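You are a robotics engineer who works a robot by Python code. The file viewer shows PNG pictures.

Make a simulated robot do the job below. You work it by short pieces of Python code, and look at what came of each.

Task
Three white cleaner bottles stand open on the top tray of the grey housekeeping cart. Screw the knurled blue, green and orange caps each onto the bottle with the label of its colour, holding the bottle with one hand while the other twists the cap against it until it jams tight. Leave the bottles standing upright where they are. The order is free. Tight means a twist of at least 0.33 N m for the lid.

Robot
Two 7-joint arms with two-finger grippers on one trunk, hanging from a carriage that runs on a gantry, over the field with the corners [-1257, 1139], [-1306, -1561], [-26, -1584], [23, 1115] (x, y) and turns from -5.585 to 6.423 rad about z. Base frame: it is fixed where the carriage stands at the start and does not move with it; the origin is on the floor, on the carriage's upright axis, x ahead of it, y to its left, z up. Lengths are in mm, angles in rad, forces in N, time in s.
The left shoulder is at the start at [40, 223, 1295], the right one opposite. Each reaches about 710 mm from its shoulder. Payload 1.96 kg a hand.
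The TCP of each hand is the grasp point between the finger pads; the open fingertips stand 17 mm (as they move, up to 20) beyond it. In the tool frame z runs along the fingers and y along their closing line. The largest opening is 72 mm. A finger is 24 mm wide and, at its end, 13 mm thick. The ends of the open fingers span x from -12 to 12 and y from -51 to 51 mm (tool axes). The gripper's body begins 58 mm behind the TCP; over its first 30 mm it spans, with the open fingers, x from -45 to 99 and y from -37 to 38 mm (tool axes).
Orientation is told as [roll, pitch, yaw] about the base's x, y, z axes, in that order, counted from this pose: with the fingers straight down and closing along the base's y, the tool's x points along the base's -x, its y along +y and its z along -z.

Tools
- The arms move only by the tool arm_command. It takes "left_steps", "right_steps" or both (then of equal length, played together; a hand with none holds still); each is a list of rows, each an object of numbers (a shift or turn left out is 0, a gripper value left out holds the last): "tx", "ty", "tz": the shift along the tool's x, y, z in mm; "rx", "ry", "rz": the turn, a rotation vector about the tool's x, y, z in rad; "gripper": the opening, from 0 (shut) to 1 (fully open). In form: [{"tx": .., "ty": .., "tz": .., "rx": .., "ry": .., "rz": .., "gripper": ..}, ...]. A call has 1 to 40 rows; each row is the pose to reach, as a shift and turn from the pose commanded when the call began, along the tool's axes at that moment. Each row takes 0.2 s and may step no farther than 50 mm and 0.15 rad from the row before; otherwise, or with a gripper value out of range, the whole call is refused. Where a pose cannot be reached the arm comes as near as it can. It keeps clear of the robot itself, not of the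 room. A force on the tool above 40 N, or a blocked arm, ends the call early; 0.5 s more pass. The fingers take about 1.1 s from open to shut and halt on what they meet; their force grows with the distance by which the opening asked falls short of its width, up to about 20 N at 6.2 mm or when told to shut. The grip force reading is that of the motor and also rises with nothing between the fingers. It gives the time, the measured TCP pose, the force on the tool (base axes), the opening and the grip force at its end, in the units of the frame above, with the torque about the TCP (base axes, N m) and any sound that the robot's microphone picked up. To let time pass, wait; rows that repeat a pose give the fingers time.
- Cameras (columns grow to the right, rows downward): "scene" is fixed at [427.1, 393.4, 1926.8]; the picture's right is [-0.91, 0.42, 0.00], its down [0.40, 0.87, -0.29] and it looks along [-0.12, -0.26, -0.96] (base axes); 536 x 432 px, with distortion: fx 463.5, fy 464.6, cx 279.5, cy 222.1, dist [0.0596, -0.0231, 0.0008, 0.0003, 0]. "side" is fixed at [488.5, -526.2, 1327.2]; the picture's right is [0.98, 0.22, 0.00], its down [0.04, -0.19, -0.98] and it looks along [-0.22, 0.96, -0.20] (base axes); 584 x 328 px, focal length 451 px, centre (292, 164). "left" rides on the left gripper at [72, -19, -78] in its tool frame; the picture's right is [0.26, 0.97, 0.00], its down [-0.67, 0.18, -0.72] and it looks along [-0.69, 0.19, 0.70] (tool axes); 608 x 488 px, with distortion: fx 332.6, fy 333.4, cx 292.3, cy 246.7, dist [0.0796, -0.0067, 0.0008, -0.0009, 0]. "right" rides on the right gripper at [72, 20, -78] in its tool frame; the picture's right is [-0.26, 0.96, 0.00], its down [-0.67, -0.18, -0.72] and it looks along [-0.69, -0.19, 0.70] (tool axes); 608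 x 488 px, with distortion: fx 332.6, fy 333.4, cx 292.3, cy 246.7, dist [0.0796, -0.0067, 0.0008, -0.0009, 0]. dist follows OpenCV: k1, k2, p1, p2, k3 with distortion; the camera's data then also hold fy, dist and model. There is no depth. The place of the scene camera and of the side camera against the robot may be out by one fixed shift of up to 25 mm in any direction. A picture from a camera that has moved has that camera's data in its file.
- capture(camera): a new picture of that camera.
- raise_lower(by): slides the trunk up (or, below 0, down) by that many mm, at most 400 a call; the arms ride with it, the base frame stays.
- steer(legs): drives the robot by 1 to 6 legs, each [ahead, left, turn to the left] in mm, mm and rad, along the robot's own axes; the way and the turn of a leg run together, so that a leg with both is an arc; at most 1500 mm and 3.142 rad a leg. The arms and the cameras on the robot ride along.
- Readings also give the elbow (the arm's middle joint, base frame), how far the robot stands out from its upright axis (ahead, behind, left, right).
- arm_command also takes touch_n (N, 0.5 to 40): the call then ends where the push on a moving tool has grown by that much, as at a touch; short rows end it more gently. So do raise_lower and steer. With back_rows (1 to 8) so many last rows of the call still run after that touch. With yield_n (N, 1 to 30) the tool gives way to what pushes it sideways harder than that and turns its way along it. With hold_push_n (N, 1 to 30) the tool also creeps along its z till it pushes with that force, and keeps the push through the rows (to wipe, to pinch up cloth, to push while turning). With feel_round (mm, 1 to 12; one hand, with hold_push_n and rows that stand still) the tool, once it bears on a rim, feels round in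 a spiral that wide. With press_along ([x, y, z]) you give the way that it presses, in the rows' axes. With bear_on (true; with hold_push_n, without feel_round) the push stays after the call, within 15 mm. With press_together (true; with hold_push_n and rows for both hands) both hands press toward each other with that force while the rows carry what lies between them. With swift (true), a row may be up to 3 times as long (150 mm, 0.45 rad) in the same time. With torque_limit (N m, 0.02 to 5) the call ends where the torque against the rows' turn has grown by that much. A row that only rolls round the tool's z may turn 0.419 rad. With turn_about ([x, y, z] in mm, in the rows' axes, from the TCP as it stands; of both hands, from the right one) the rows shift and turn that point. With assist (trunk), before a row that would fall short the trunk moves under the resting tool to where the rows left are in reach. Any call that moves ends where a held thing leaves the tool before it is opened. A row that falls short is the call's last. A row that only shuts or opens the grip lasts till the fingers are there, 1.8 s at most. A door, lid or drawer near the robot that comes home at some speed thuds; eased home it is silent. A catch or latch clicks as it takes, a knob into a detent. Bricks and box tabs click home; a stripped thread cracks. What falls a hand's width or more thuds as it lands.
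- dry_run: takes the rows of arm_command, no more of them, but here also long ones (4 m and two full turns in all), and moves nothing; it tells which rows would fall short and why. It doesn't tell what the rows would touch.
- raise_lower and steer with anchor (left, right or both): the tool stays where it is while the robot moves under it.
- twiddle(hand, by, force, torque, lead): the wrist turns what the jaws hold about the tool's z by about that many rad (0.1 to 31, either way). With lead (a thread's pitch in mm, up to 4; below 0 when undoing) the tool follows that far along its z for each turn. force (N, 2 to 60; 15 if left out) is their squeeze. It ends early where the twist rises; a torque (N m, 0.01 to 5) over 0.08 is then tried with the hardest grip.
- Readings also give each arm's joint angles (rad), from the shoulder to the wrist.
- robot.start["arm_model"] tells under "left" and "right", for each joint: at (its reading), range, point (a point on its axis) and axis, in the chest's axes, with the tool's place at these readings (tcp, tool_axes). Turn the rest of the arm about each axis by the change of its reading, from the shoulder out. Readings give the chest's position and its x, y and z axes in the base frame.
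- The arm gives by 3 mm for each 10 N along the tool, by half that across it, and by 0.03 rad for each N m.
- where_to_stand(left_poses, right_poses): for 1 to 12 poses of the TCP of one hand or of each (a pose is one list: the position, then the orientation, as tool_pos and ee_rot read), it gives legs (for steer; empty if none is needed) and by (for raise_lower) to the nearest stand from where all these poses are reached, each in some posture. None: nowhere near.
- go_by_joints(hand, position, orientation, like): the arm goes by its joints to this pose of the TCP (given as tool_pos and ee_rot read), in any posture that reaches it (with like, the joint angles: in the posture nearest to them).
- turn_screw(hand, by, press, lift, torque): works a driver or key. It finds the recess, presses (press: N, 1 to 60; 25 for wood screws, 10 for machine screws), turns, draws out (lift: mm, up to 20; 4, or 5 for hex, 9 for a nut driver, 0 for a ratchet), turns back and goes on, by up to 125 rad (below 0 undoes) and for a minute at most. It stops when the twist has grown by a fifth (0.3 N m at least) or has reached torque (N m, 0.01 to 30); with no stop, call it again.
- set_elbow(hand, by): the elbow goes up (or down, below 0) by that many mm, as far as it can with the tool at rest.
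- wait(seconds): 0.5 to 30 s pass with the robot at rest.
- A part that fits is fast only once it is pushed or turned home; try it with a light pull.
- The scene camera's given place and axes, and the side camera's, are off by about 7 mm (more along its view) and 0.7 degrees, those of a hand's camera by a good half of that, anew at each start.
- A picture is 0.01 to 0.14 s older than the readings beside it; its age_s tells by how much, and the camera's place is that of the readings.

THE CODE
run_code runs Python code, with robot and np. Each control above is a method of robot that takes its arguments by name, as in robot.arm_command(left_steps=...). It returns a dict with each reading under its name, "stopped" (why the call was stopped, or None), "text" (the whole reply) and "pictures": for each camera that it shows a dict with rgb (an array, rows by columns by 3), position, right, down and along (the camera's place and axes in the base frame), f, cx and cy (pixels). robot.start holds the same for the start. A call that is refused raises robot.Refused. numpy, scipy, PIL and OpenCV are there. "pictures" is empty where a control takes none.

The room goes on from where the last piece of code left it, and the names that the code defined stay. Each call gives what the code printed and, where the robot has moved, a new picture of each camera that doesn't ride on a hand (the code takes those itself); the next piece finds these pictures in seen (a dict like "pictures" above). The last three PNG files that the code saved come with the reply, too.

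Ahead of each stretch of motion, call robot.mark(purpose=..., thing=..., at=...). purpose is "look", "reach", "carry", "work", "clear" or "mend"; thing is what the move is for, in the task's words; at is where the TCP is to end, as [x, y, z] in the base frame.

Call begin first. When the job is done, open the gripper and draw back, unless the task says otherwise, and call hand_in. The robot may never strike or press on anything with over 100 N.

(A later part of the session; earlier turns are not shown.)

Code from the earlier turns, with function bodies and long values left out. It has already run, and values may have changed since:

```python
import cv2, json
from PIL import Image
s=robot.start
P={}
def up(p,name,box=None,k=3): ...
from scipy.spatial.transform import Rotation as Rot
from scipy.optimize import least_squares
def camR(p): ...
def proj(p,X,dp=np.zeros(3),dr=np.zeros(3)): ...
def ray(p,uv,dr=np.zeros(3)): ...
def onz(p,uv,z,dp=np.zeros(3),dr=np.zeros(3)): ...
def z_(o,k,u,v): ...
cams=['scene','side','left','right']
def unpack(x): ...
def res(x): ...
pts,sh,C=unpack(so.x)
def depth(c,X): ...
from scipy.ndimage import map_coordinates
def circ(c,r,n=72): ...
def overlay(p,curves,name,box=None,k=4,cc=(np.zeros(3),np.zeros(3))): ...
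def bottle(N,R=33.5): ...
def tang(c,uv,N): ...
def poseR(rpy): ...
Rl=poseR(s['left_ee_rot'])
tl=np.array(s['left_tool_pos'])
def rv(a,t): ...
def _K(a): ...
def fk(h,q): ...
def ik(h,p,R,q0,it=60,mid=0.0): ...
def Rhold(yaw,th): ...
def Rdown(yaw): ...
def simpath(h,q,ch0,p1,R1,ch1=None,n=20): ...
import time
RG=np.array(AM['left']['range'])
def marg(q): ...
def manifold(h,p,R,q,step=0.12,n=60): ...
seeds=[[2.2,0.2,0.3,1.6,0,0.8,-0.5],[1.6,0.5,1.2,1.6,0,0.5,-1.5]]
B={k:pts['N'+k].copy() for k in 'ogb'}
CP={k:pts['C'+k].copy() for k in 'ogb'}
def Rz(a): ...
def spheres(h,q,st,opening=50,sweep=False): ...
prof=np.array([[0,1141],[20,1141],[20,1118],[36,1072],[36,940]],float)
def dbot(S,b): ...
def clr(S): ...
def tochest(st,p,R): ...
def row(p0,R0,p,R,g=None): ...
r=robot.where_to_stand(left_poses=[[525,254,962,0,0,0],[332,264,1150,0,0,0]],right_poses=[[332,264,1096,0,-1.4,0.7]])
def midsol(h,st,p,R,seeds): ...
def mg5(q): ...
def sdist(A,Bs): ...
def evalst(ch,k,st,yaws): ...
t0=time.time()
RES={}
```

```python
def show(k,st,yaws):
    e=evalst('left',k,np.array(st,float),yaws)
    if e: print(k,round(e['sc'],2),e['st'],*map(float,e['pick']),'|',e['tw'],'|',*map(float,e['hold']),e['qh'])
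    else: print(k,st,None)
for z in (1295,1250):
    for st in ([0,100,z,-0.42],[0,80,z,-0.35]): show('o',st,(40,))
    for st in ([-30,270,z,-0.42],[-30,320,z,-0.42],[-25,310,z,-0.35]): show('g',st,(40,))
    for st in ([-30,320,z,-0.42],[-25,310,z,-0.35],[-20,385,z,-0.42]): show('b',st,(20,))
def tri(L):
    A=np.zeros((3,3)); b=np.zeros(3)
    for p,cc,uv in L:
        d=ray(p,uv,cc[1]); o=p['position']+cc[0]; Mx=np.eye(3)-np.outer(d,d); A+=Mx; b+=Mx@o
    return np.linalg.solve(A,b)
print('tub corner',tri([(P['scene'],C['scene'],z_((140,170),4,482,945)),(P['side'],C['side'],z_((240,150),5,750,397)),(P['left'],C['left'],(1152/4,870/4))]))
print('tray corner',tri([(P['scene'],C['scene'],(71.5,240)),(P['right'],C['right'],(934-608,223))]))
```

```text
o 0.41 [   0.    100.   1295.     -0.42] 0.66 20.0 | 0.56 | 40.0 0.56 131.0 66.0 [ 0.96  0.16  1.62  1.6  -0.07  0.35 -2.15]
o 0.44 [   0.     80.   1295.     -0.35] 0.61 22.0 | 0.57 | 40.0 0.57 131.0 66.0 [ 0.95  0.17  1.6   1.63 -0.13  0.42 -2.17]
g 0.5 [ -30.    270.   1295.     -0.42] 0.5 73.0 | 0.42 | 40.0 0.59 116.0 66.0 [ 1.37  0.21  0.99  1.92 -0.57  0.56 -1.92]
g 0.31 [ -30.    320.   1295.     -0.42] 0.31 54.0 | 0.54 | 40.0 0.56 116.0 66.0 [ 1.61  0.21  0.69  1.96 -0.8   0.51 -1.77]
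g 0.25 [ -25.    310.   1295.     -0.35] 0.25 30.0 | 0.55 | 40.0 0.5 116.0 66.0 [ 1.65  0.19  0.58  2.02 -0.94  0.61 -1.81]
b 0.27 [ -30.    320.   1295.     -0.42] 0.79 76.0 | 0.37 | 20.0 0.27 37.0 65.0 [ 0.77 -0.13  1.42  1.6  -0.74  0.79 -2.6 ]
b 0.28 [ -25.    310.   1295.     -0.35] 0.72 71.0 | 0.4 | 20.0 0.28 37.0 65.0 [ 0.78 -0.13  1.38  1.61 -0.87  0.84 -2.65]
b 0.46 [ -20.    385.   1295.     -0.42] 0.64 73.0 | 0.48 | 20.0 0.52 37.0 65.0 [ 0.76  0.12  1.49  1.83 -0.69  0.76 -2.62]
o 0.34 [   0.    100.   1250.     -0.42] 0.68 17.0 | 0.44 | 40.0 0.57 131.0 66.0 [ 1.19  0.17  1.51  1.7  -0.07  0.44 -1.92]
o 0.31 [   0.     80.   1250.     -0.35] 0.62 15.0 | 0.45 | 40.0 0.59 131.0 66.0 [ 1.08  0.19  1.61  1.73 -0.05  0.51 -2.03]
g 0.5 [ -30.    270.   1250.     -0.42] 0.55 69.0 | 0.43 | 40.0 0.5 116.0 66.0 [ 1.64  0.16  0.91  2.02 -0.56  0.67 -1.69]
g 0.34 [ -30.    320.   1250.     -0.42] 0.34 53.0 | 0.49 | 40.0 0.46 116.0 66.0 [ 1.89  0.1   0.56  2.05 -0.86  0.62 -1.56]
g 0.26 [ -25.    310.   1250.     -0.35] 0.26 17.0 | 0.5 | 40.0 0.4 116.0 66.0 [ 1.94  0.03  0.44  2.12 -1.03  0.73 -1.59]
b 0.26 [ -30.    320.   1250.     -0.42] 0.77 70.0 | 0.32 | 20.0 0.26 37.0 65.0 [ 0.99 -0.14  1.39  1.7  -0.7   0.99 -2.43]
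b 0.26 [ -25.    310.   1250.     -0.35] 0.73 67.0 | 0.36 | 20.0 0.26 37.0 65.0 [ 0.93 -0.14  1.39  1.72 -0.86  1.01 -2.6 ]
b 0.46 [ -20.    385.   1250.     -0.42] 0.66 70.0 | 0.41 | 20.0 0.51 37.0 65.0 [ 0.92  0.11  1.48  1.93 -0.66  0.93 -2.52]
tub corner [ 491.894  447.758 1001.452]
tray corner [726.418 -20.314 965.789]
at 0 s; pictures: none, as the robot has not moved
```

```python
from scipy.interpolate import CubicSpline, PchipInterpolator
from scipy.ndimage import gaussian_filter1d
from scipy.spatial.transform import Slerp
last=dict(s)
def upd(r,pr=True):
    last.update({k:v for k,v in r.items() if k!='pictures'})
    if pr: print(r['text'])
    return r
def cur(h): return np.array(last[h+'_tool_pos'],float),poseR(last[h+'_ee_rot'])
def stand(): x,y,hd=last['robot x, y, heading']; return np.array([x,y,last['chest position'][2],hd])
def leg_to(x,y,hd):
    st=stand(); th=hd-st[3]; d=Rz(st[3]).T[:2,:2]@(np.array([x,y])-st[:2])
    if abs(th)>1e-3: d=np.linalg.solve(np.array([[np.sin(th),-(1-np.cos(th))],[1-np.cos(th),np.sin(th)]])/th,d)
    return [float(d[0]),float(d[1]),float(th)]
def dense(h,wps,vl=36,va=0.13,sm=0.7):
    # wps: (p,R,grip); returns smooth dense path over a nominal row count
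    p0,R0=cur(h); g0=GR[h]
    ps=[p0]+[np.array(w[0],float) for w in wps]; Rs=[R0]+[w[1] for w in wps]; gs=[g0]
    for w in wps: gs.append(gs[-1] if len(w)<3 or w[2] is None else w[2])
    T=[0]
    for i in range(len(wps)):
        T.append(T[-1]+max(np.linalg.norm(ps[i+1]-ps[i])/vl,Rot.from_matrix(Rs[i].T@Rs[i+1]).magnitude()/va,1e-2))
    pad=3*sm; t=np.linspace(-pad,T[-1]+pad,600); tc=np.clip(t,0,T[-1]); sg=sm/(t[1]-t[0])
    Pp=gaussian_filter1d(np.array([np.interp(tc,T,np.array(ps)[:,i]) for i in range(3)]).T,sg,axis=0,mode='nearest',truncate=3)
    Q=Slerp(T,Rot.from_matrix(np.array(Rs)))(tc).as_quat()
    for i in range(1,len(Q)):
        if Q[i]@Q[i-1]<0: Q[i]*=-1
    Q=gaussian_filter1d(Q,sg,axis=0,mode='nearest',truncate=3)
    return T[-1],t,Pp,Q,np.interp(tc,T,gs)
GR={'left':1.0,'right':1.0}
def plan(left=None,right=None,vl=36,va=0.13,sm=0.7,nmin=2):
    D={h:dense(h,w,vl,va,sm) for h,w in (('left',left),('right',right)) if w}
    n=max(nmin,int(np.ceil(max(d[0] for d in D.values())+3*sm))); out={}; path={}
    for h,(T,t,Pp,Q,G) in D.items():
        p0,R0=cur(h); rows=[]; path[h]=[]
        for j in range(1,n+1):
            i=np.argmin(abs(t-(-1.5*sm+(T+3*sm)*j/n))) if j<n else -1
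            R=Rot.from_quat(Q[i]).as_matrix(); rows.append(row(p0,R0,Pp[i],R,G[i] if np.ptp(G)>0 else None)); path[h].append((Pp[i],R))
        out[h+'_steps']=rows
    return out,path
def go(rows,pr=True,**kw):
    r=upd(robot.arm_command(**rows,**kw),pr)
    for h in GR:
        for x in rows.get(h+'_steps',[]):
            if 'gripper' in x: GR[h]=x['gripper']
    return r
def check(path):
    st=stand(); q={h:np.array(last[h+'_joint angles']) for h in GR}; n=len(list(path.values())[0]); L=[]
    for j in range(n):
        e=0
        for h in path:
            p,R=tochest(st,*path[h][j]); q[h],ep,er,_=ik(h,p,R,q[h],20); e=max(e,ep)
        S={h:spheres(h,q[h],st) for h in q}
        L.append([e,clr(S['left']).min(),clr(S['right']).min(),sdist(S['left'],S['right'])])
    L=np.array(L); print('ikerr',L[:,0].max().round(1),'clr L,R,LR',L[:,1:].min(0).round(),q)
robot.mark(purpose='reach',thing='orange cap',at=[521,105,962])
r=upd(robot.steer(legs=[leg_to(0,85,-0.38)]))
VIEWS=[(c,P[c]) for c in cams]
def snap(*cs):
    o=[]
    for c in cs:
        p=robot.capture(camera=c)['pictures'][c]; o.append(p)
        if c in GR: p['tool']=cur(c)
    return o
L1,R1=snap('left','right'); Image.fromarray(np.hstack([L1['rgb'],R1['rgb']])).save('a.png')
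TH=0.19
def holdpose(k,yaw,back,z=1095):
    R=Rhold(np.radians(yaw),TH); return np.array([*B[k][:2],z])-R[:,2]*back,R
rows,path=plan(left=[([*CP['o'][:2],1200],Rdown(np.radians(112)),0.8)],right=[holdpose('o',40,130,1125),holdpose('o',40,75)])
print(len(rows['left_steps'])); check(path); print(robot.dry_run(**rows)['text'])
```

```text
time_s: 1.7
left_tool_pos: [386.3, 349.9, 1293.7]
left_ee_rot: [0.0, 0.0, -0.386]
left_ft_force: [-0.4, 0.5, 0.6]
left_torque: [0.02, -0.04, 0.0]
left_gripper_width: 71.9
left_grip_force: 0.1
left_joint angles: [2.96, -0.201, -0.99, 2.023, -0.62, -1.11, -0.412]
left_elbow: [168.0, 225.4, 1544.7]
right_tool_pos: [343.9, -48.0, 1367.6]
right_ee_rot: [0.0, 0.0, -0.386]
right_ft_force: [-0.1, 0.0, -0.2]
right_torque: [0.01, 0.02, -0.01]
right_gripper_width: 71.8
right_grip_force: 0.0
right_joint angles: [2.805, -0.248, 0.648, 1.189, 0.396, -1.534, 0.29]
right_elbow: [81.0, -102.3, 1520.3]
trunk travel left (down, up): [-698.0, 142.0]
robot x, y, heading: [0.6, 86.2, -0.386]
stands out: [413.0, 94.0, 443.0, 285.0]
chest position: [0.0, 84.1, 1294.1]
chest axes: [[0.9265, -0.3764, 0.0], [0.3764, 0.9265, 0.0], [0.0, 0.0, 1.0]]
21
ikerr 0.0 clr L,R,LR [112.  91. 162.] {'left': array([ 2.473,  0.001,  0.046,  1.41 ,  0.061, -1.063,  2.323]), 'right': array([ 1.792, -0.003,  0.575,  1.934, -0.834,  0.688, -1.526])}
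every row is in reach
at 2 s; pictures: scene, side, a.png
```

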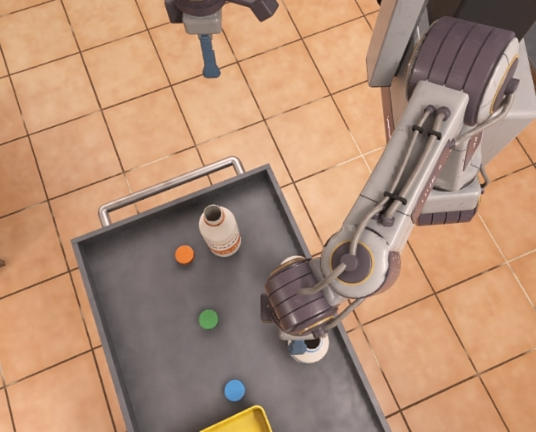

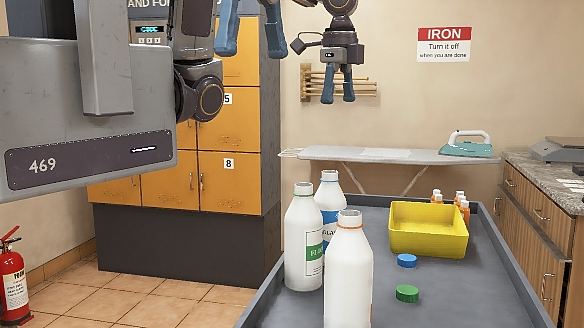

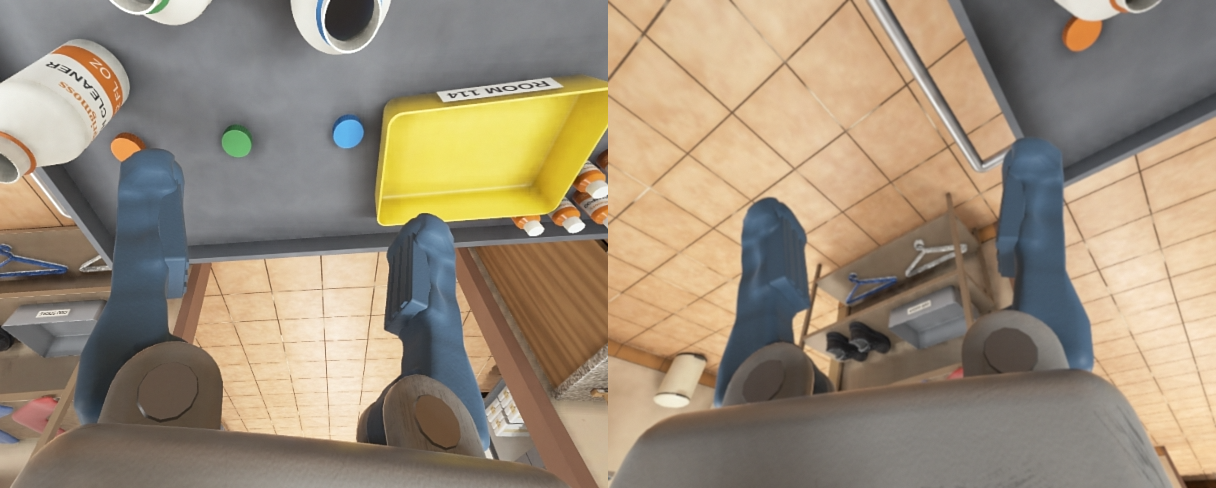

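```python
YC=np.radians(112)
rows,path=plan(left=[([522,112,1190],Rdown(np.radians(100)),0.78),([*CP['o'][:2],1085],Rdown(YC))],right=[holdpose('o',40,130,1125),holdpose('o',40,75)])
check(path); d=robot.dry_run(**rows)['text']; print(d)
assert 'every row' in d
robot.mark(purpose='reach',thing='orange cap and orange bottle',at=[521,105,1085])
go(rows)
L2,R2=snap('left','right'); Image.fromarray(np.hstack([L2['rgb'],R2['rgb']])).save('a.png')
```

```text
ikerr 0.0 clr L,R,LR [ 35.  91. 149.] {'left': array([ 2.23 ,  0.008,  0.056,  1.446,  0.069, -0.783,  2.319]), 'right': array([ 1.792, -0.003,  0.575,  1.934, -0.834,  0.688, -1.526])}
every row is in reach
time_s: 6.5
left_tool_pos: [520.1, 105.7, 1085.8]
left_ee_rot: [0.002, -0.004, 1.95]
left_ft_force: [0.3, -0.1, -0.4]
left_torque: [0.01, 0.02, -0.01]
left_gripper_width: 56.1
left_grip_force: 0.1
left_joint angles: [2.232, -0.003, 0.028, 1.445, 0.03, -0.791, 2.335]
left_elbow: [323.5, 190.6, 1432.8]
right_tool_pos: [373.3, 63.3, 1109.9]
right_ee_rot: [0.007, -1.383, 0.694]
right_ft_force: [0.6, 0.0, 0.0]
right_torque: [0.02, -0.01, -0.02]
right_gripper_width: 71.8
right_grip_force: 0.1
right_joint angles: [1.702, 0.091, 0.695, 1.936, -0.737, 0.642, -1.614]
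right_elbow: [190.4, -239.6, 1310.2]
left joints allow a turn about the tool's z of: [6.109, -1.571]
right joints allow a turn about the tool's z of: [5.76, -1.745]
trunk travel left (down, up): [-698.0, 142.0]
robot x, y, heading: [0.6, 86.4, -0.386]
stands out: [566.0, 94.0, 274.0, 295.0]
chest position: [0.0, 84.3, 1293.9]
chest axes: [[0.9264, -0.3767, 0.0], [0.3767, 0.9264, 0.0], [0.0, 0.0, 1.0]]
at 7 s; pictures: scene, side, a.png
```

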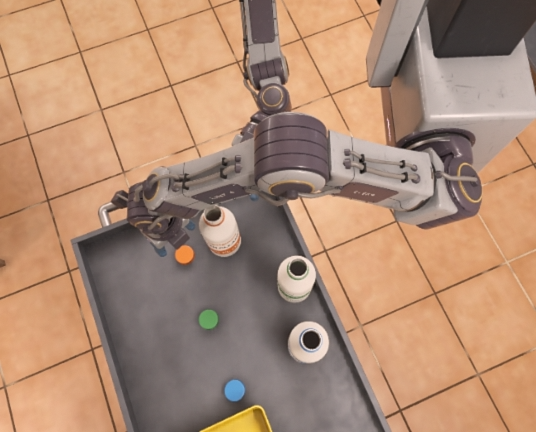

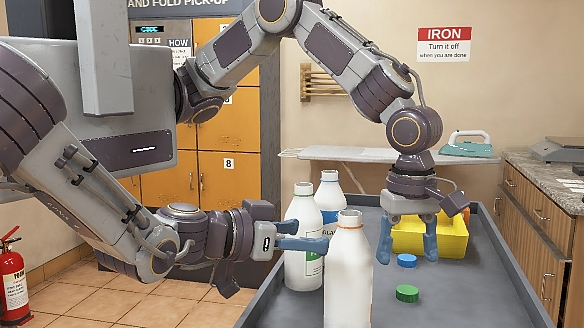

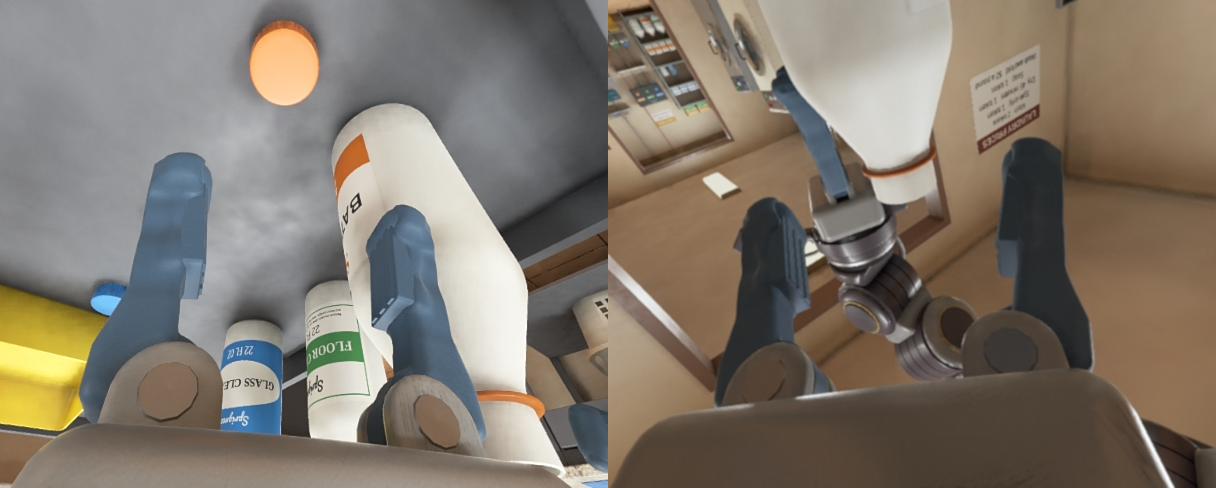

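```python
PAR={}
PRI={}
def addp(n,v,sd,mu=None): PAR[n]=np.atleast_1d(np.array(v,float)); PRI[n]=(PAR[n].copy() if mu is None else np.atleast_1d(np.array(mu,float)),np.array(sd,float))
for k in 'ogb': addp('B'+k,B[k][:2],20); addp('C'+k,CP[k][:2],20)
addp('zn',1138.5,20); addp('rn',16.8,3); addp('rb',35.8,3); addp('rc',26,5); addp('sl',0.42,.1); addp('zc',956,20); addp('rk',20,3)
for c in cams:
    f=2.5 if c in('scene','side') else .55
    addp('m'+c,np.r_[camR(P[c])@C[c][0],C[c][1]],[4.5*f]*3+[0.0075*min(f,1)]*3,np.zeros(6)); addp('e'+c,0,0.3)
VW=[]
def addview(c,p,objs):
    VW.append(dict(c=c,p=p,objs=objs,n='v%d'%len(VW))); addp(VW[-1]['n'],np.zeros(6),[.25]*3+[.0008]*3); return VW[-1]
def ccof(c,p,A=None,vn=None):
    A=A or PAR; m=A['m'+c]+(A[vn] if vn else 0); return camR(p).T@m[:3],m[3:]
def feats(v,A):
    cc=ccof(v['c'],v['p'],A,v['n']); O=v['p']['position']+cc[0]; X=[];Tn=[];kind=[];Cn=[]
    for ob in v['objs']:
        c=A[ob]; D=np.linalg.norm(O[:2]-c); pc=np.arctan2(*(O[:2]-c)[::-1])
        def addc(r,z,a,kd):
            a=pc+a; X.append(np.c_[c[0]+r*np.cos(a),c[1]+r*np.sin(a),np.full(len(a),z)]); Tn.append(np.c_[-np.sin(a),np.cos(a),0*a]); kind.extend([kd]*len(a)); Cn.append(np.tile([*c,z],(len(a),1)))
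        if ob[0]=='C': addc(A['rk'][0],A['zc'][0],np.linspace(0,2*np.pi,28,endpoint=False),'c'+ob[1])
        else:
            zn=A['zn'][0]
            addc(A['rn'][0],zn,np.linspace(-1.3,1.3,14)+(np.pi if v['p']['position'][2]>1138 else 0),'w')
            for zs,r0,z0,sl in ((np.linspace(-3,-10,4),A['rn'][0],0,0),(np.linspace(-30,-56,7),A['rc'][0],-43,-A['sl'][0]),(np.linspace(-76,-182,12),A['rb'][0],0,0)):
                r=r0+sl*(zs-z0); z=zn+zs; cs=np.clip((r-sl*(z-O[2]))/D,-1,1)
                for sg in (1,-1):
                    a=pc+sg*np.arccos(cs); X.append(np.c_[c[0]+r*np.cos(a),c[1]+r*np.sin(a),z]); Tn.append(np.c_[sl*np.cos(a),sl*np.sin(a),1+0*a]); Cn.append(np.c_[np.tile(c,(len(z),1)),z])
                    steep=abs(O[2]-zn)/D
                    kind.extend(['w' if (abs(cs).max()<0.5 and steep<(2.5 if r0>30 else 1.0)) else 'x']*len(z))
    return np.vstack(X),np.vstack(Tn),kind,np.vstack(Cn),cc
def iscol(c,k):
    r,g,b=c
    return {'o':r>1.5*b and r>1.15*g,'g':g>1.25*r and g>1.2*b,'b':b>1.5*r and b>110}[k]
def sample(img,uv): return np.stack([map_coordinates(img[...,i],[uv[:,1]-.5,uv[:,0]-.5],order=1) for i in range(3)],1)
def measure(v,w):
    X,Tn,kind,Cn,cc=feats(v,PAR); p=v['p']; img=cv2.GaussianBlur(np.asarray(p['rgb']).astype(np.float32),(0,0),0.6); H,W=img.shape[:2]
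    uv=proj(p,X,*cc); t=proj(p,X+Tn*.1,*cc)-uv; n=np.c_[t[:,1],-t[:,0]]; n/=np.linalg.norm(n,axis=1)[:,None]+1e-12
    n*=np.sign(((uv-proj(p,Cn,*cc))*n).sum(1))[:,None]; I=[];E=[]; ss=np.arange(-w-2,w+2.01,.25)
    dep=(X-p['position'])@p['along']
    for i in range(len(X)):
        if kind[i]=='x' or dep[i]<20 or not(w+3<uv[i,0]<W-w-3 and w+3<uv[i,1]<H-w-3): continue
        pr=sample(img,uv[i]+ss[:,None]*n[i]); g=np.linalg.norm(gaussian_filter1d(pr,2,axis=0,order=1),axis=1)*4
        j=8+np.argmax(g[8:-8])
        if j in(8,len(ss)-9) or g[j]<12: continue
        a,b=pr[j-8],pr[j+8]
        if kind[i]=='w':
            if a.min()<115 or a.min()<0.78*a.max() or b.mean()>a.mean()-25: continue
        elif not iscol(a,kind[i][1]) or b.max()>a.max()-10 or (b[2]>1.25*b[0] and kind[i]!='cb'): continue
        dj=0.5*(g[j-1]-g[j+1])/(g[j-1]-2*g[j]+g[j+1]); I.append(i); E.append(uv[i]+(ss[j]+.25*dj)*n[i])
    v['I']=np.array(I,int); v['E']=np.array(E).reshape(-1,2); v['N']=n[v['I']]; v['W']=np.array([kind[i]=='w' for i in I],float)
EXTRA=[]
def solve(ws=(5,3,2),free=None):
    ks=free or list(PAR); sz=np.cumsum([0]+[len(PAR[k]) for k in ks])
    def un(x): A=dict(PAR); A.update({k:x[sz[i]:sz[i+1]] for i,k in enumerate(ks)}); return A
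    def rview(v,A):
        if not len(v['I']): return np.zeros(0)
        X,_,_,_,cc=feats(v,A); return ((proj(v['p'],X[v['I']],*cc)-v['E'])*v['N']).sum(1)+A['e'+v['c']][0]*v['W']
    def f(x):
        A=un(x); r=np.concatenate([rview(v,A) for v in VW])/0.5; r=np.sign(r)*np.sqrt(np.log1p(r*r))
        return np.concatenate([r*0.7]+[(A[k]-PRI[k][0])/PRI[k][1] for k in ks]+[np.atleast_1d(e(A)) for e in EXTRA])
    for w in ws:
        for v in VW: measure(v,w if v['c'] in GR else min(w,2))
        so=least_squares(f,np.concatenate([PAR[k] for k in ks]),x_scale='jac',max_nfev=12); PAR.update({k:a.copy() for k,a in un(so.x).items()})
    sd=np.sqrt(np.diag(np.linalg.inv(so.jac.T@so.jac)))
    for i,k in enumerate(ks):
        if k[0]!='v': print(k,PAR[k],sd[sz[i]:sz[i+1]])
    print([(v['c'],len(v['I']),round(float(np.median(abs(rview(v,PAR)))),2) if len(v['I']) else 0) for v in VW])
def drawv(v,name,box=None,k=2):
    X,_,kind,_,cc=feats(v,PAR); overlay(v['p'],[X[[i for i,a in enumerate(kind) if a!='x']]],name,box,k,cc)
    im=np.array(Image.open(name)); b=np.array(box[:2] if box else (0,0))
    for e in v['E']: cv2.circle(im,tuple(int(a) for a in (e-b)*k),1,(0,255,255),-1)
    Image.fromarray(im).save(name)
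ALL=['Bo','Bg','Bb','Co','Cg','Cb']
addview('scene',P['scene'],['Bo','Co','Cg','Cb']); addview('side',P['side'],['Bo','Bg','Bb','Cg','Cb'])
addview('left',P['left'],['Bo','Bg','Bb','Co','Cb']); addview('right',P['right'],['Bo','Co','Cg'])
addview('left',L1,ALL); addview('right',R1,['Bo','Co']); addview('left',L2,['Bo','Bg','Bb','Co']); addview('right',R2,['Bo'])
t0=time.time(); solve((7,4,2)); print(time.time()-t0)
drawv(VW[6],'a.png'); drawv(VW[7],'b.png'); drawv(VW[4],'c.png')
```

```text
Bo [436.92  109.348] [0.344 0.44 ]
Co [527.53 104.55] [0.387 0.423]
Bg [336.28 263.4 ] [0.423 0.38 ]
Cg [530.4   254.443] [0.394 0.382]
Bb [367.517 383.72 ] [0.465 0.378]
Cb [533.161 404.63 ] [0.487 0.468]
zn [1133.181] [1.167]
rn [17.148] [0.139]
rb [36.192] [0.164]
rc [27.032] [0.122]
sl [0.475] [0.007]
zc [950.41] [1.429]
rk [19.686] [0.072]
mscene [-2.929  3.318 -9.876 -0.007  0.003  0.009] [3.98  4.447 2.638 0.005 0.004 0.003]
escene [0.189] [0.267]
mside [ 6.21  -5.962 -3.716  0.002  0.003  0.003] [1.65  1.831 2.798 0.002 0.002 0.002]
eside [-0.037] [0.128]
mleft [-2.228 -3.445  5.43  -0.004 -0.005  0.009] [0.531 0.915 0.932 0.001 0.002 0.001]
eleft [-0.062] [0.187]
mright [-0.179  3.088  0.516  0.005 -0.005  0.002] [0.667 1.176 1.086 0.002 0.002 0.002]
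eright [-0.01] [0.2]
[('scene', 97, 0.1), ('side', 179, 0.14), ('left', 112, 0.13), ('right', 77, 0.13), ('left', 113, 0.1), ('right', 29, 0.23), ('left', 69, 0.18), ('right', 36, 0.11)]
22.026081323623657
at 7 s; pictures: a.png, b.png, c.png
```

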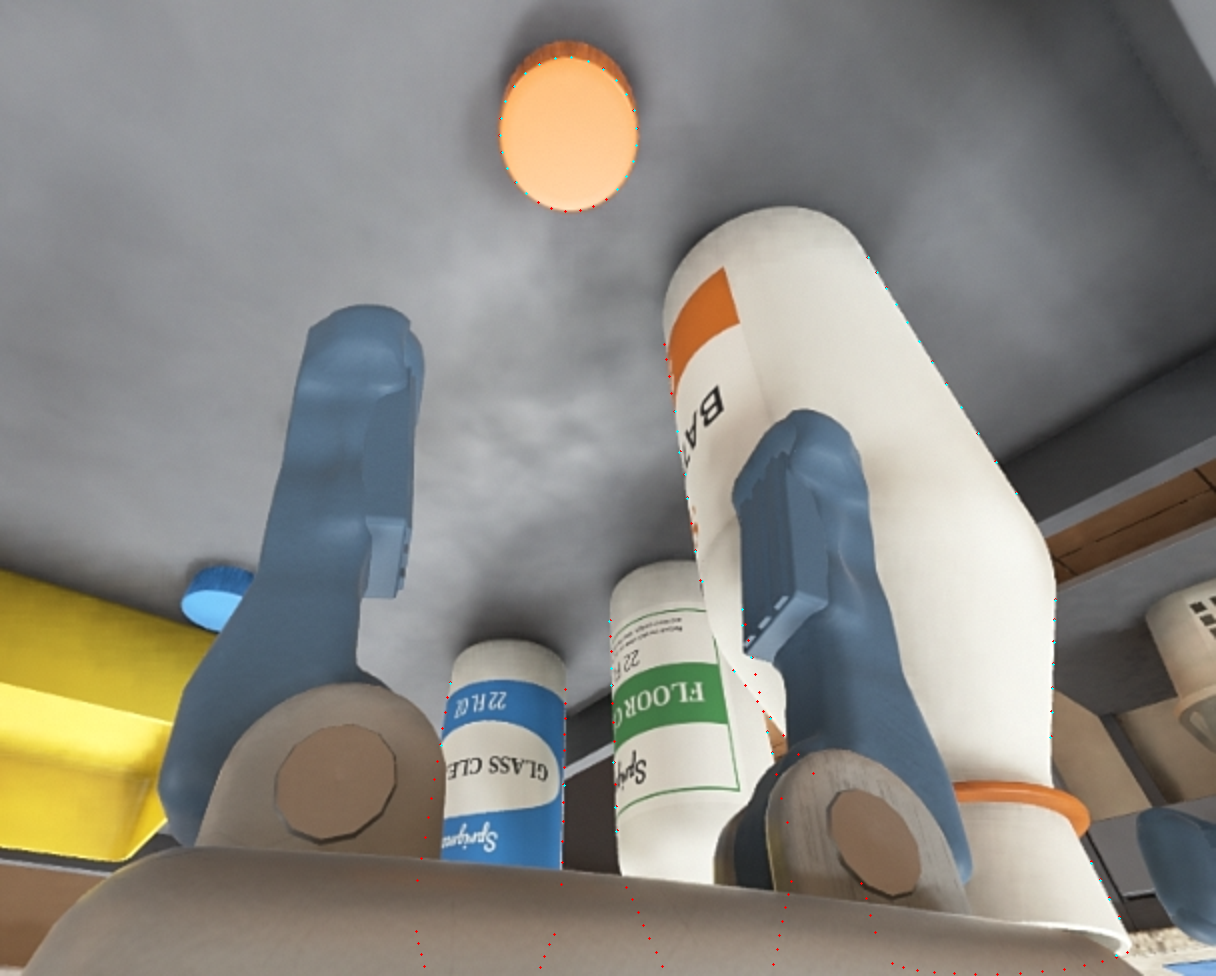

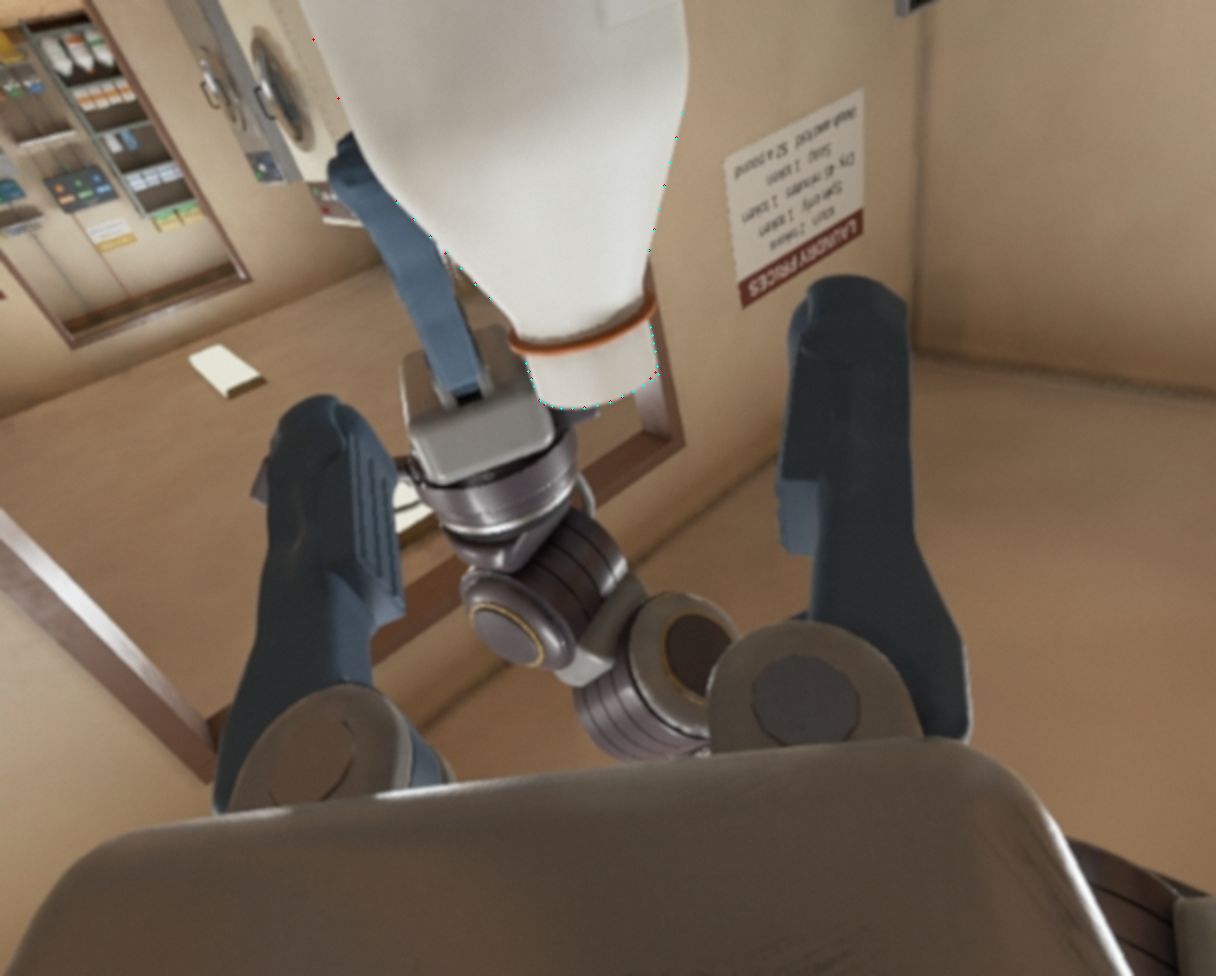

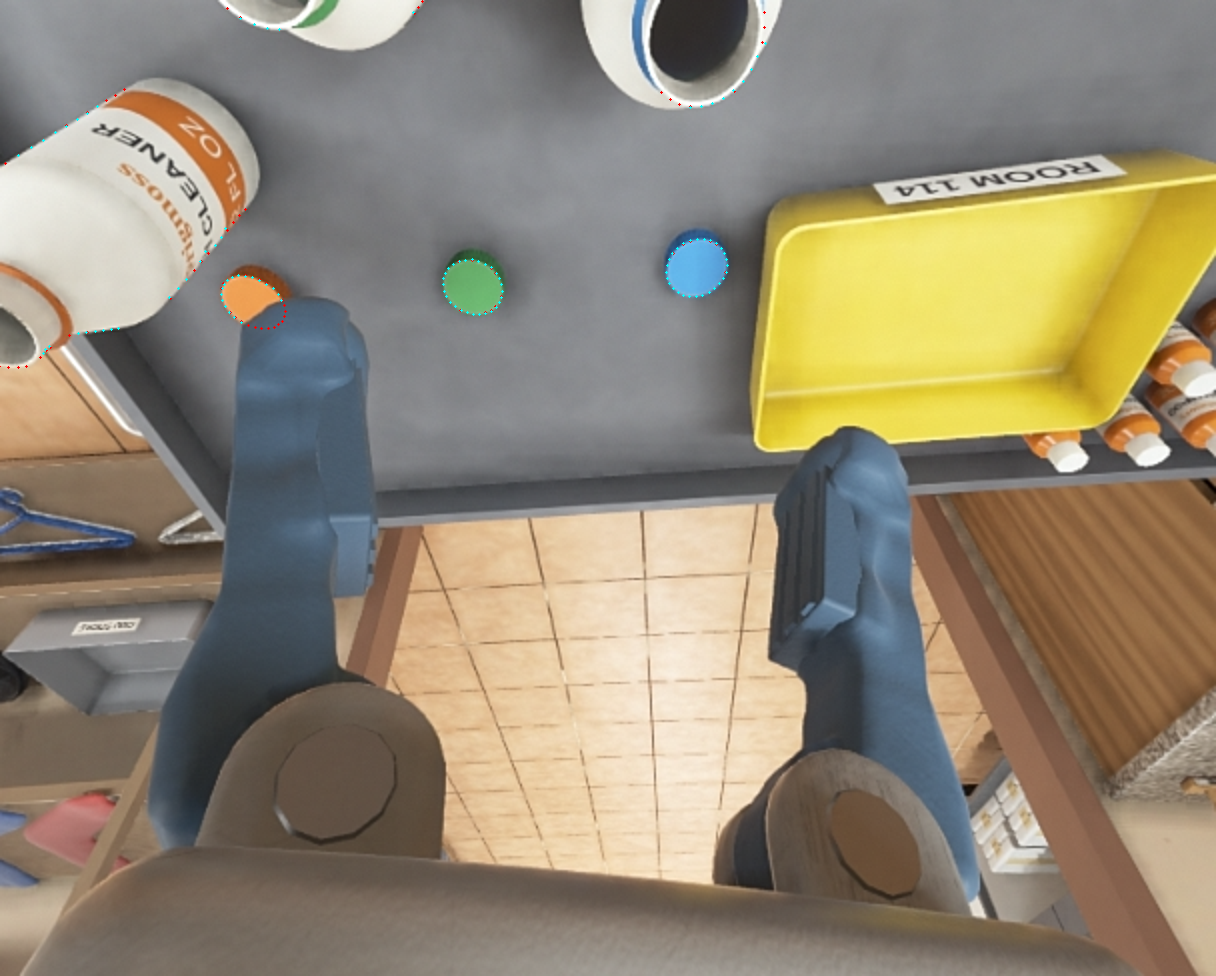

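```python
up(L2,'a.png',(120,340,480,470),4); up(R2,'b.png',(110,300,470,430),4)
def discres(A):
    r=[]
    for c,p,uvs in (('left',L2,((168,391.5),(437.5,421))),('right',R2,((156.5,385.5),(402.5,349.5)))):
        t,R=p['tool']
        for sg,uv in zip((-1,1),uvs): r+=list((proj(p,t+R@(A['disc']*[1,sg,1]),*ccof(c,p,A))[0]-uv)/1.5)
    return np.array(r)
addp('disc',[14,24,-55],20)
for c,sl in (('left',slice(0,4)),('right',slice(4,8))):
    so=least_squares(lambda x:discres({**PAR,'disc':x})[sl],PAR['disc']); print(c,so.x,so.fun)
for p in (L1,L2,R1,R2): t,R=p['tool']; print(R.T@(p['position']-t))
```

```text
left [ 10.654  25.057 -50.863] [ 0.007 -0.081 -0.013  0.094]
right [ 12.65   23.521 -51.148] [-0.273 -1.908  0.176  1.682]
[ 70.418 -20.089 -80.1  ]
[ 72.598 -19.118 -79.629]
[ 73.017  20.304 -77.5  ]
[ 72.19   19.945 -76.567]
at 7 s; pictures: a.png, b.png
```

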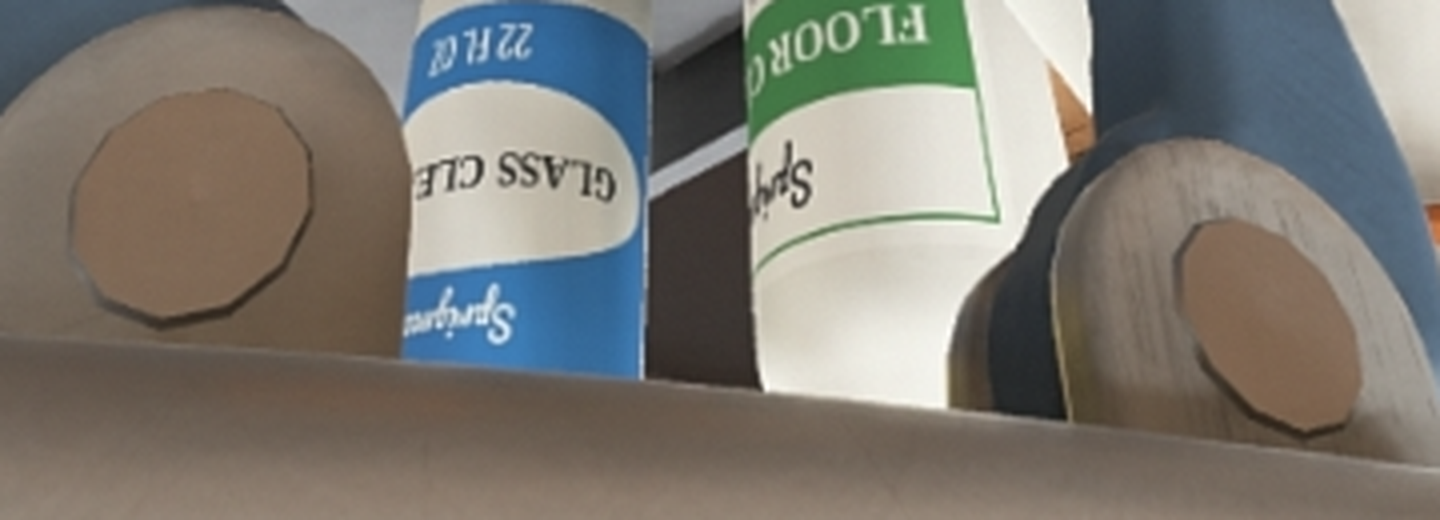

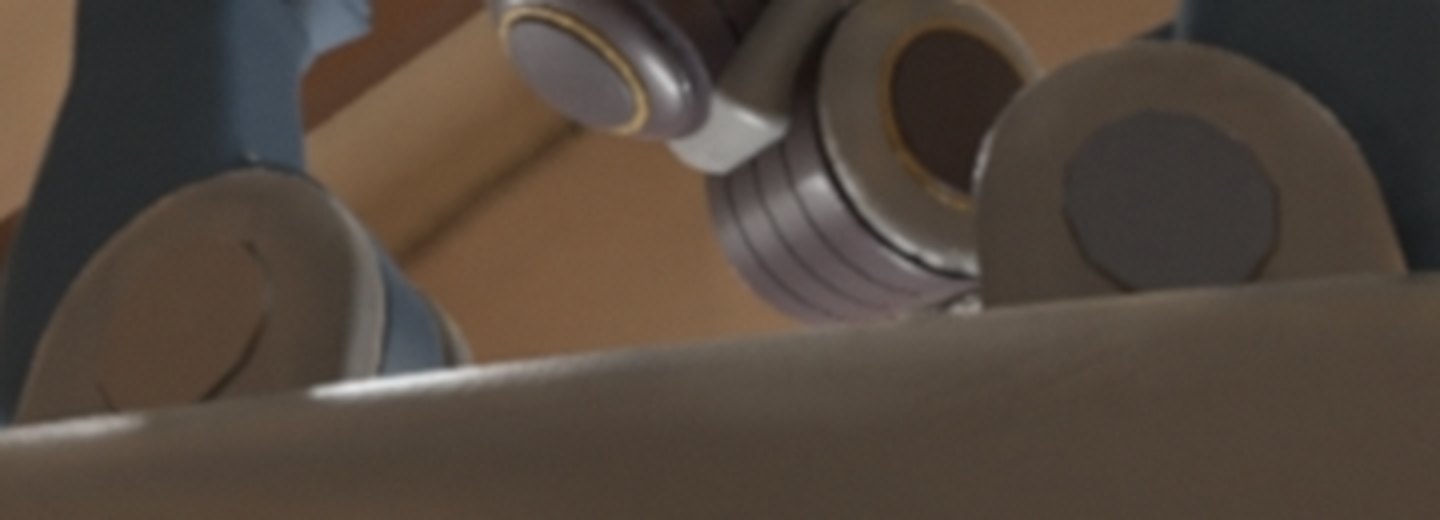

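```python
P['left']['tool']=(np.array(s['left_tool_pos']),poseR(s['left_ee_rot'])); P['right']['tool']=(np.array(s['right_tool_pos']),poseR(s['right_ee_rot']))
OFF={};ROF={}
for c in GR:
    ps=[v['p'] for v in VW if v['c']==c]
    OFF[c]=np.mean([p['tool'][1].T@(p['position']-p['tool'][0]) for p in ps]+[[72,-19,-78] if c=='left' else [72,20,-78]],0)
    rr=Rot.from_matrix(np.array([p['tool'][1].T@camR(p).T for p in ps])); ROF[c]=rr.mean().as_matrix(); print(c,OFF[c],(rr.mean().inv()*rr).as_rotvec().round(4))
def smooth(c,p):
    if 'raw' in p: return p
    t,R=p['tool']; p['raw']=p['position'].copy(); p['position']=(p['position']+t+R@OFF[c])/2
    M=Rot.from_matrix(np.array([camR(p).T,R@ROF[c]])).mean().as_matrix(); p['right'],p['down'],p['along']=M.T; return p
for v in VW:
    if v['c'] in GR: smooth(v['c'],v['p'])
    PRI[v['n']]=(np.zeros(6),np.array([.5]*3+[.001]*3))
def addview(c,p,objs):
    if c in GR: smooth(c,p)
    VW.append(dict(c=c,p=p,objs=objs,n='v%d'%len(VW))); addp(VW[-1]['n'],np.zeros(6),[.5]*3+[.001]*3); return VW[-1]
def discres(A):
    r=[]
    for c,p,uvs in (('left',L2,((168.3,391),(437.5,420.7))),('right',R2,((156,381),(402.7,350.5)))):
        q=dict(p); q['position']=OFF[c]; q['right'],q['down'],q['along']=ROF[c].T
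        for sg,uv in zip((-1,1),uvs): r+=list((proj(q,A['disc']*[1,sg,1],*ccof(c,q,A))[0]-uv)/1.5)
    return np.array(r)
EXTRA[:]=[discres]
solve((2,)); print(discres(PAR))
v=VW[6]; cc=ccof('left',L2,PAR,v['n'])
overlay(L2,[circ([*PAR['C'+k],PAR['zc'][0]-d],20) for k in 'ob' for d in (0,16)]+[circ([*PAR['B'+k],PAR['zc'][0]-16],34) for k in 'ogb'],'a.png',(80,0,460,340),3.5,cc)
```

```text
left [ 71.859 -19.707 -79.356] [[ 0.001 -0.003 -0.   ]
 [-0.001  0.001 -0.001]
 [-0.     0.002  0.001]]
right [ 72.345  19.962 -76.899] [[-0.     0.     0.   ]
 [ 0.001  0.001  0.001]
 [-0.001 -0.001 -0.001]]
Bo [436.293 109.953] [0.375 0.442]
Co [527.099 104.937] [0.412 0.503]
Bg [335.872 264.734] [0.474 0.397]
Cg [530.203 255.16 ] [0.46  0.474]
Bb [367.518 384.939] [0.499 0.475]
Cb [533.463 405.428] [0.589 0.601]
zn [1133.386] [1.197]
rn [17.303] [0.16]
rb [36.331] [0.169]
rc [27.002] [0.136]
sl [0.474] [0.01]
zc [949.863] [1.524]
rk [19.727] [0.075]
mscene [ -3.138   3.096 -11.097  -0.006   0.002   0.007] [3.984 4.42  2.781 0.005 0.004 0.003]
escene [0.161] [0.267]
mside [ 4.155 -6.786 -4.269  0.003  0.001  0.001] [1.699 1.886 2.766 0.002 0.002 0.002]
eside [-0.063] [0.129]
mleft [-1.029 -2.877  5.342 -0.005 -0.003  0.007] [0.551 1.033 0.901 0.001 0.002 0.001]
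eleft [-0.163] [0.187]
mright [ 0.613  3.52  -1.029  0.004 -0.003  0.002] [0.518 1.113 0.877 0.002 0.002 0.002]
eright [0.067] [0.196]
disc [ 10.804  24.654 -51.257] [1.547 0.553 1.254]
[('scene', 97, 0.08), ('side', 179, 0.13), ('left', 109, 0.09), ('right', 77, 0.15), ('left', 115, 0.09), ('right', 29, 0.16), ('left', 60, 0.17), ('right', 35, 0.11)]
[-0.042 -0.356  0.143  0.075  0.159  0.355 -0.122  0.03 ]
at 7 s; pictures: a.png
```

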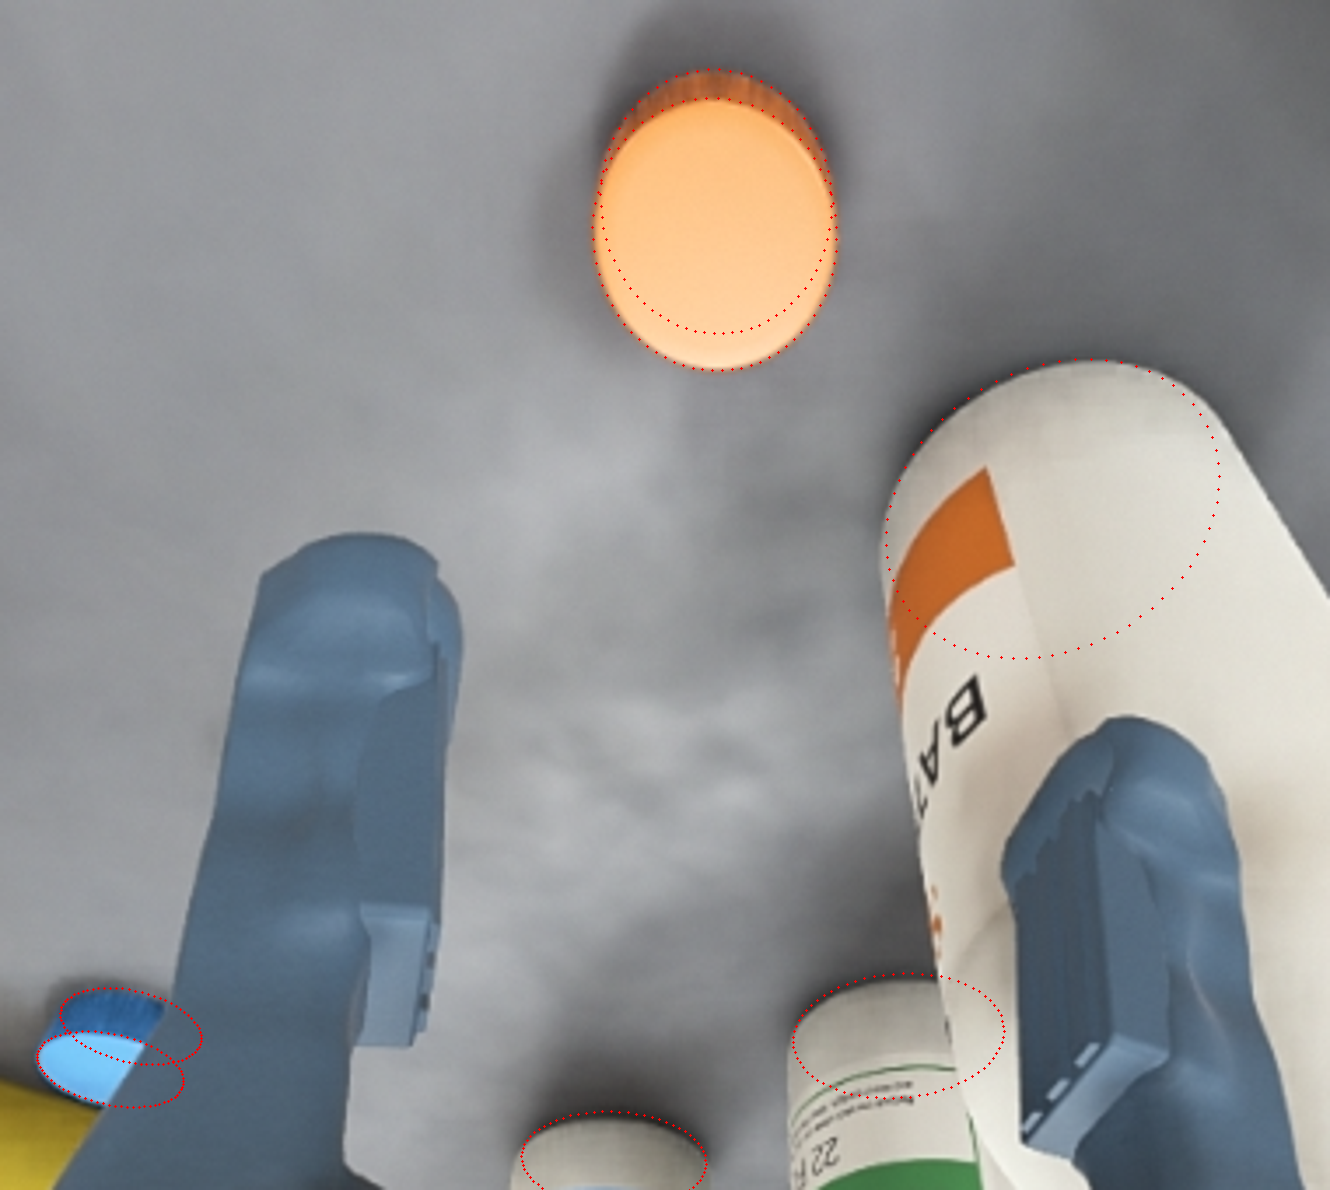

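```python
def sync():
    for k in 'ogb': B[k]=np.r_[PAR['B'+k],PAR['zn']]; CP[k]=np.r_[PAR['C'+k],PAR['zc']]
sync()
EST={}
def meas(h): return np.array(last[h+'_tool_pos'],float),poseR(last[h+'_ee_rot'])
def cur(h): return EST.get(h) or meas(h)
def snap(*cs):
    o=[]
    for c in cs:
        p=robot.capture(camera=c)['pictures'][c]; o.append(p)
        if c in GR: p['tool']=meas(c); smooth(c,p)
    return o
def toolof(c,p,vn=None):
    R=camR(p).T@ROF[c].T; d=camR(p).T@PAR[vn][:3] if vn else 0
    return p['position']+d-R@OFF[c],R
def mix(a,b,w=.5): return a[0]*(1-w)+b[0]*w, Rot.from_matrix(np.array([a[1],b[1]])).mean([1-w,w]).as_matrix()
for h,v in (('left',VW[6]),('right',VW[7])):
    e=toolof(h,v['p'],v['n']); print(h,e[0],path[h][-1][0],meas(h)[0]); EST[h]=mix(path[h][-1],e,.65)
def go(rows,pr=True,**kw):
    c0={h:cur(h) for h in GR}
    r=upd(robot.arm_command(**rows,**kw),False)
    for h in GR:
        for x in rows.get(h+'_steps',[]):
            if 'gripper' in x: GR[h]=x['gripper']
        if h+'_steps' in rows:
            x=rows[h+'_steps'][-1]; p0,R0=c0[h]
            tg=(p0+R0@[x.get(a,0) for a in('tx','ty','tz')],R0@Rot.from_rotvec([x.get(a,0) for a in('rx','ry','rz')]).as_matrix())
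            EST[h]=meas(h) if (r['stopped'] or np.linalg.norm(tg[0]-meas(h)[0])>3.5 or 'hold_push_n' in kw) else mix(tg,meas(h),.35)
    if pr: brief(r)
    return r
def brief(r): print('\n'.join(l for l in r['text'].split('\n') if not l.startswith(('trunk','robot x','stands','chest'))))
def addrow(rows,**g):
    for h in GR:
        if h+'_steps' in rows:
            x=dict(rows[h+'_steps'][-1]); x.pop('gripper',None)
            if h in g: x['gripper']=g[h]
            rows[h+'_steps'].append(x)
ZH=1091.5; ZP=956.5
rows,path=plan(left=[([*CP['o'][:2],1040],Rdown(YC)),([*CP['o'][:2],ZP],Rdown(YC))],right=[holdpose('o',40,50,ZH),holdpose('o',40,1,ZH)],vl=20,sm=1.0)
check(path); addrow(rows); addrow(rows,left=0,right=0)
d=robot.dry_run(**rows)['text']; print(d); assert 'every row' in d
robot.mark(purpose='reach',thing='orange cap and orange bottle',at=[527,105,ZP])
go(rows)
L3,R3=snap('left','right'); Image.fromarray(np.hstack([L3['rgb'],R3['rgb']])).save('a.png')
```

```text
left [ 520.098  105.125 1085.98 ] [ 521.528  105.234 1085.   ] [ 520.1  105.7 1085.8]
right [ 373.212   63.498 1110.178] [ 374.768   62.771 1109.164] [ 373.3   63.3 1109.9]
ikerr 0.0 clr L,R,LR [ 8. 18. 64.] {'left': array([ 1.835, -0.007,  0.024,  1.213,  0.026, -0.623,  2.338]), 'right': array([ 1.607, -0.089,  0.794,  1.563, -0.53 ,  0.549, -1.403])}
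every row is in reach
time_s: 10.1
left_tool_pos: [530.2, 104.8, 956.9]
left_ee_rot: [-0.003, 0.002, 1.959]
left_ft_force: [0.0, 0.2, -0.2]
left_mean force: [-0.02, 0.0, 0.06]
left_torque: [-0.01, 0.0, -0.02]
left_gripper_width: 38.6
left_grip_force: 19.8
left_joint angles: [1.831, -0.007, 0.009, 1.203, 0.007, -0.625, 2.349]
left_elbow: [359.9, 177.0, 1335.8]
right_tool_pos: [435.1, 109.8, 1092.3]
right_ee_rot: [-0.016, -1.378, 0.711]
right_ft_force: [-0.6, 0.5, -0.5]
right_mean force: [0.04, 0.53, 0.07]
right_torque: [-0.02, -0.04, 0.02]
right_gripper_width: 57.7
right_grip_force: 19.7
right_joint angles: [1.607, -0.103, 0.789, 1.548, -0.527, 0.552, -1.391]
right_elbow: [209.4, -189.3, 1285.9]
left joints allow a turn about the tool's z of: [6.283, -1.92]
right joints allow a turn about the tool's z of: [5.236, -2.094]
at 10 s; pictures: scene, side, a.png
```

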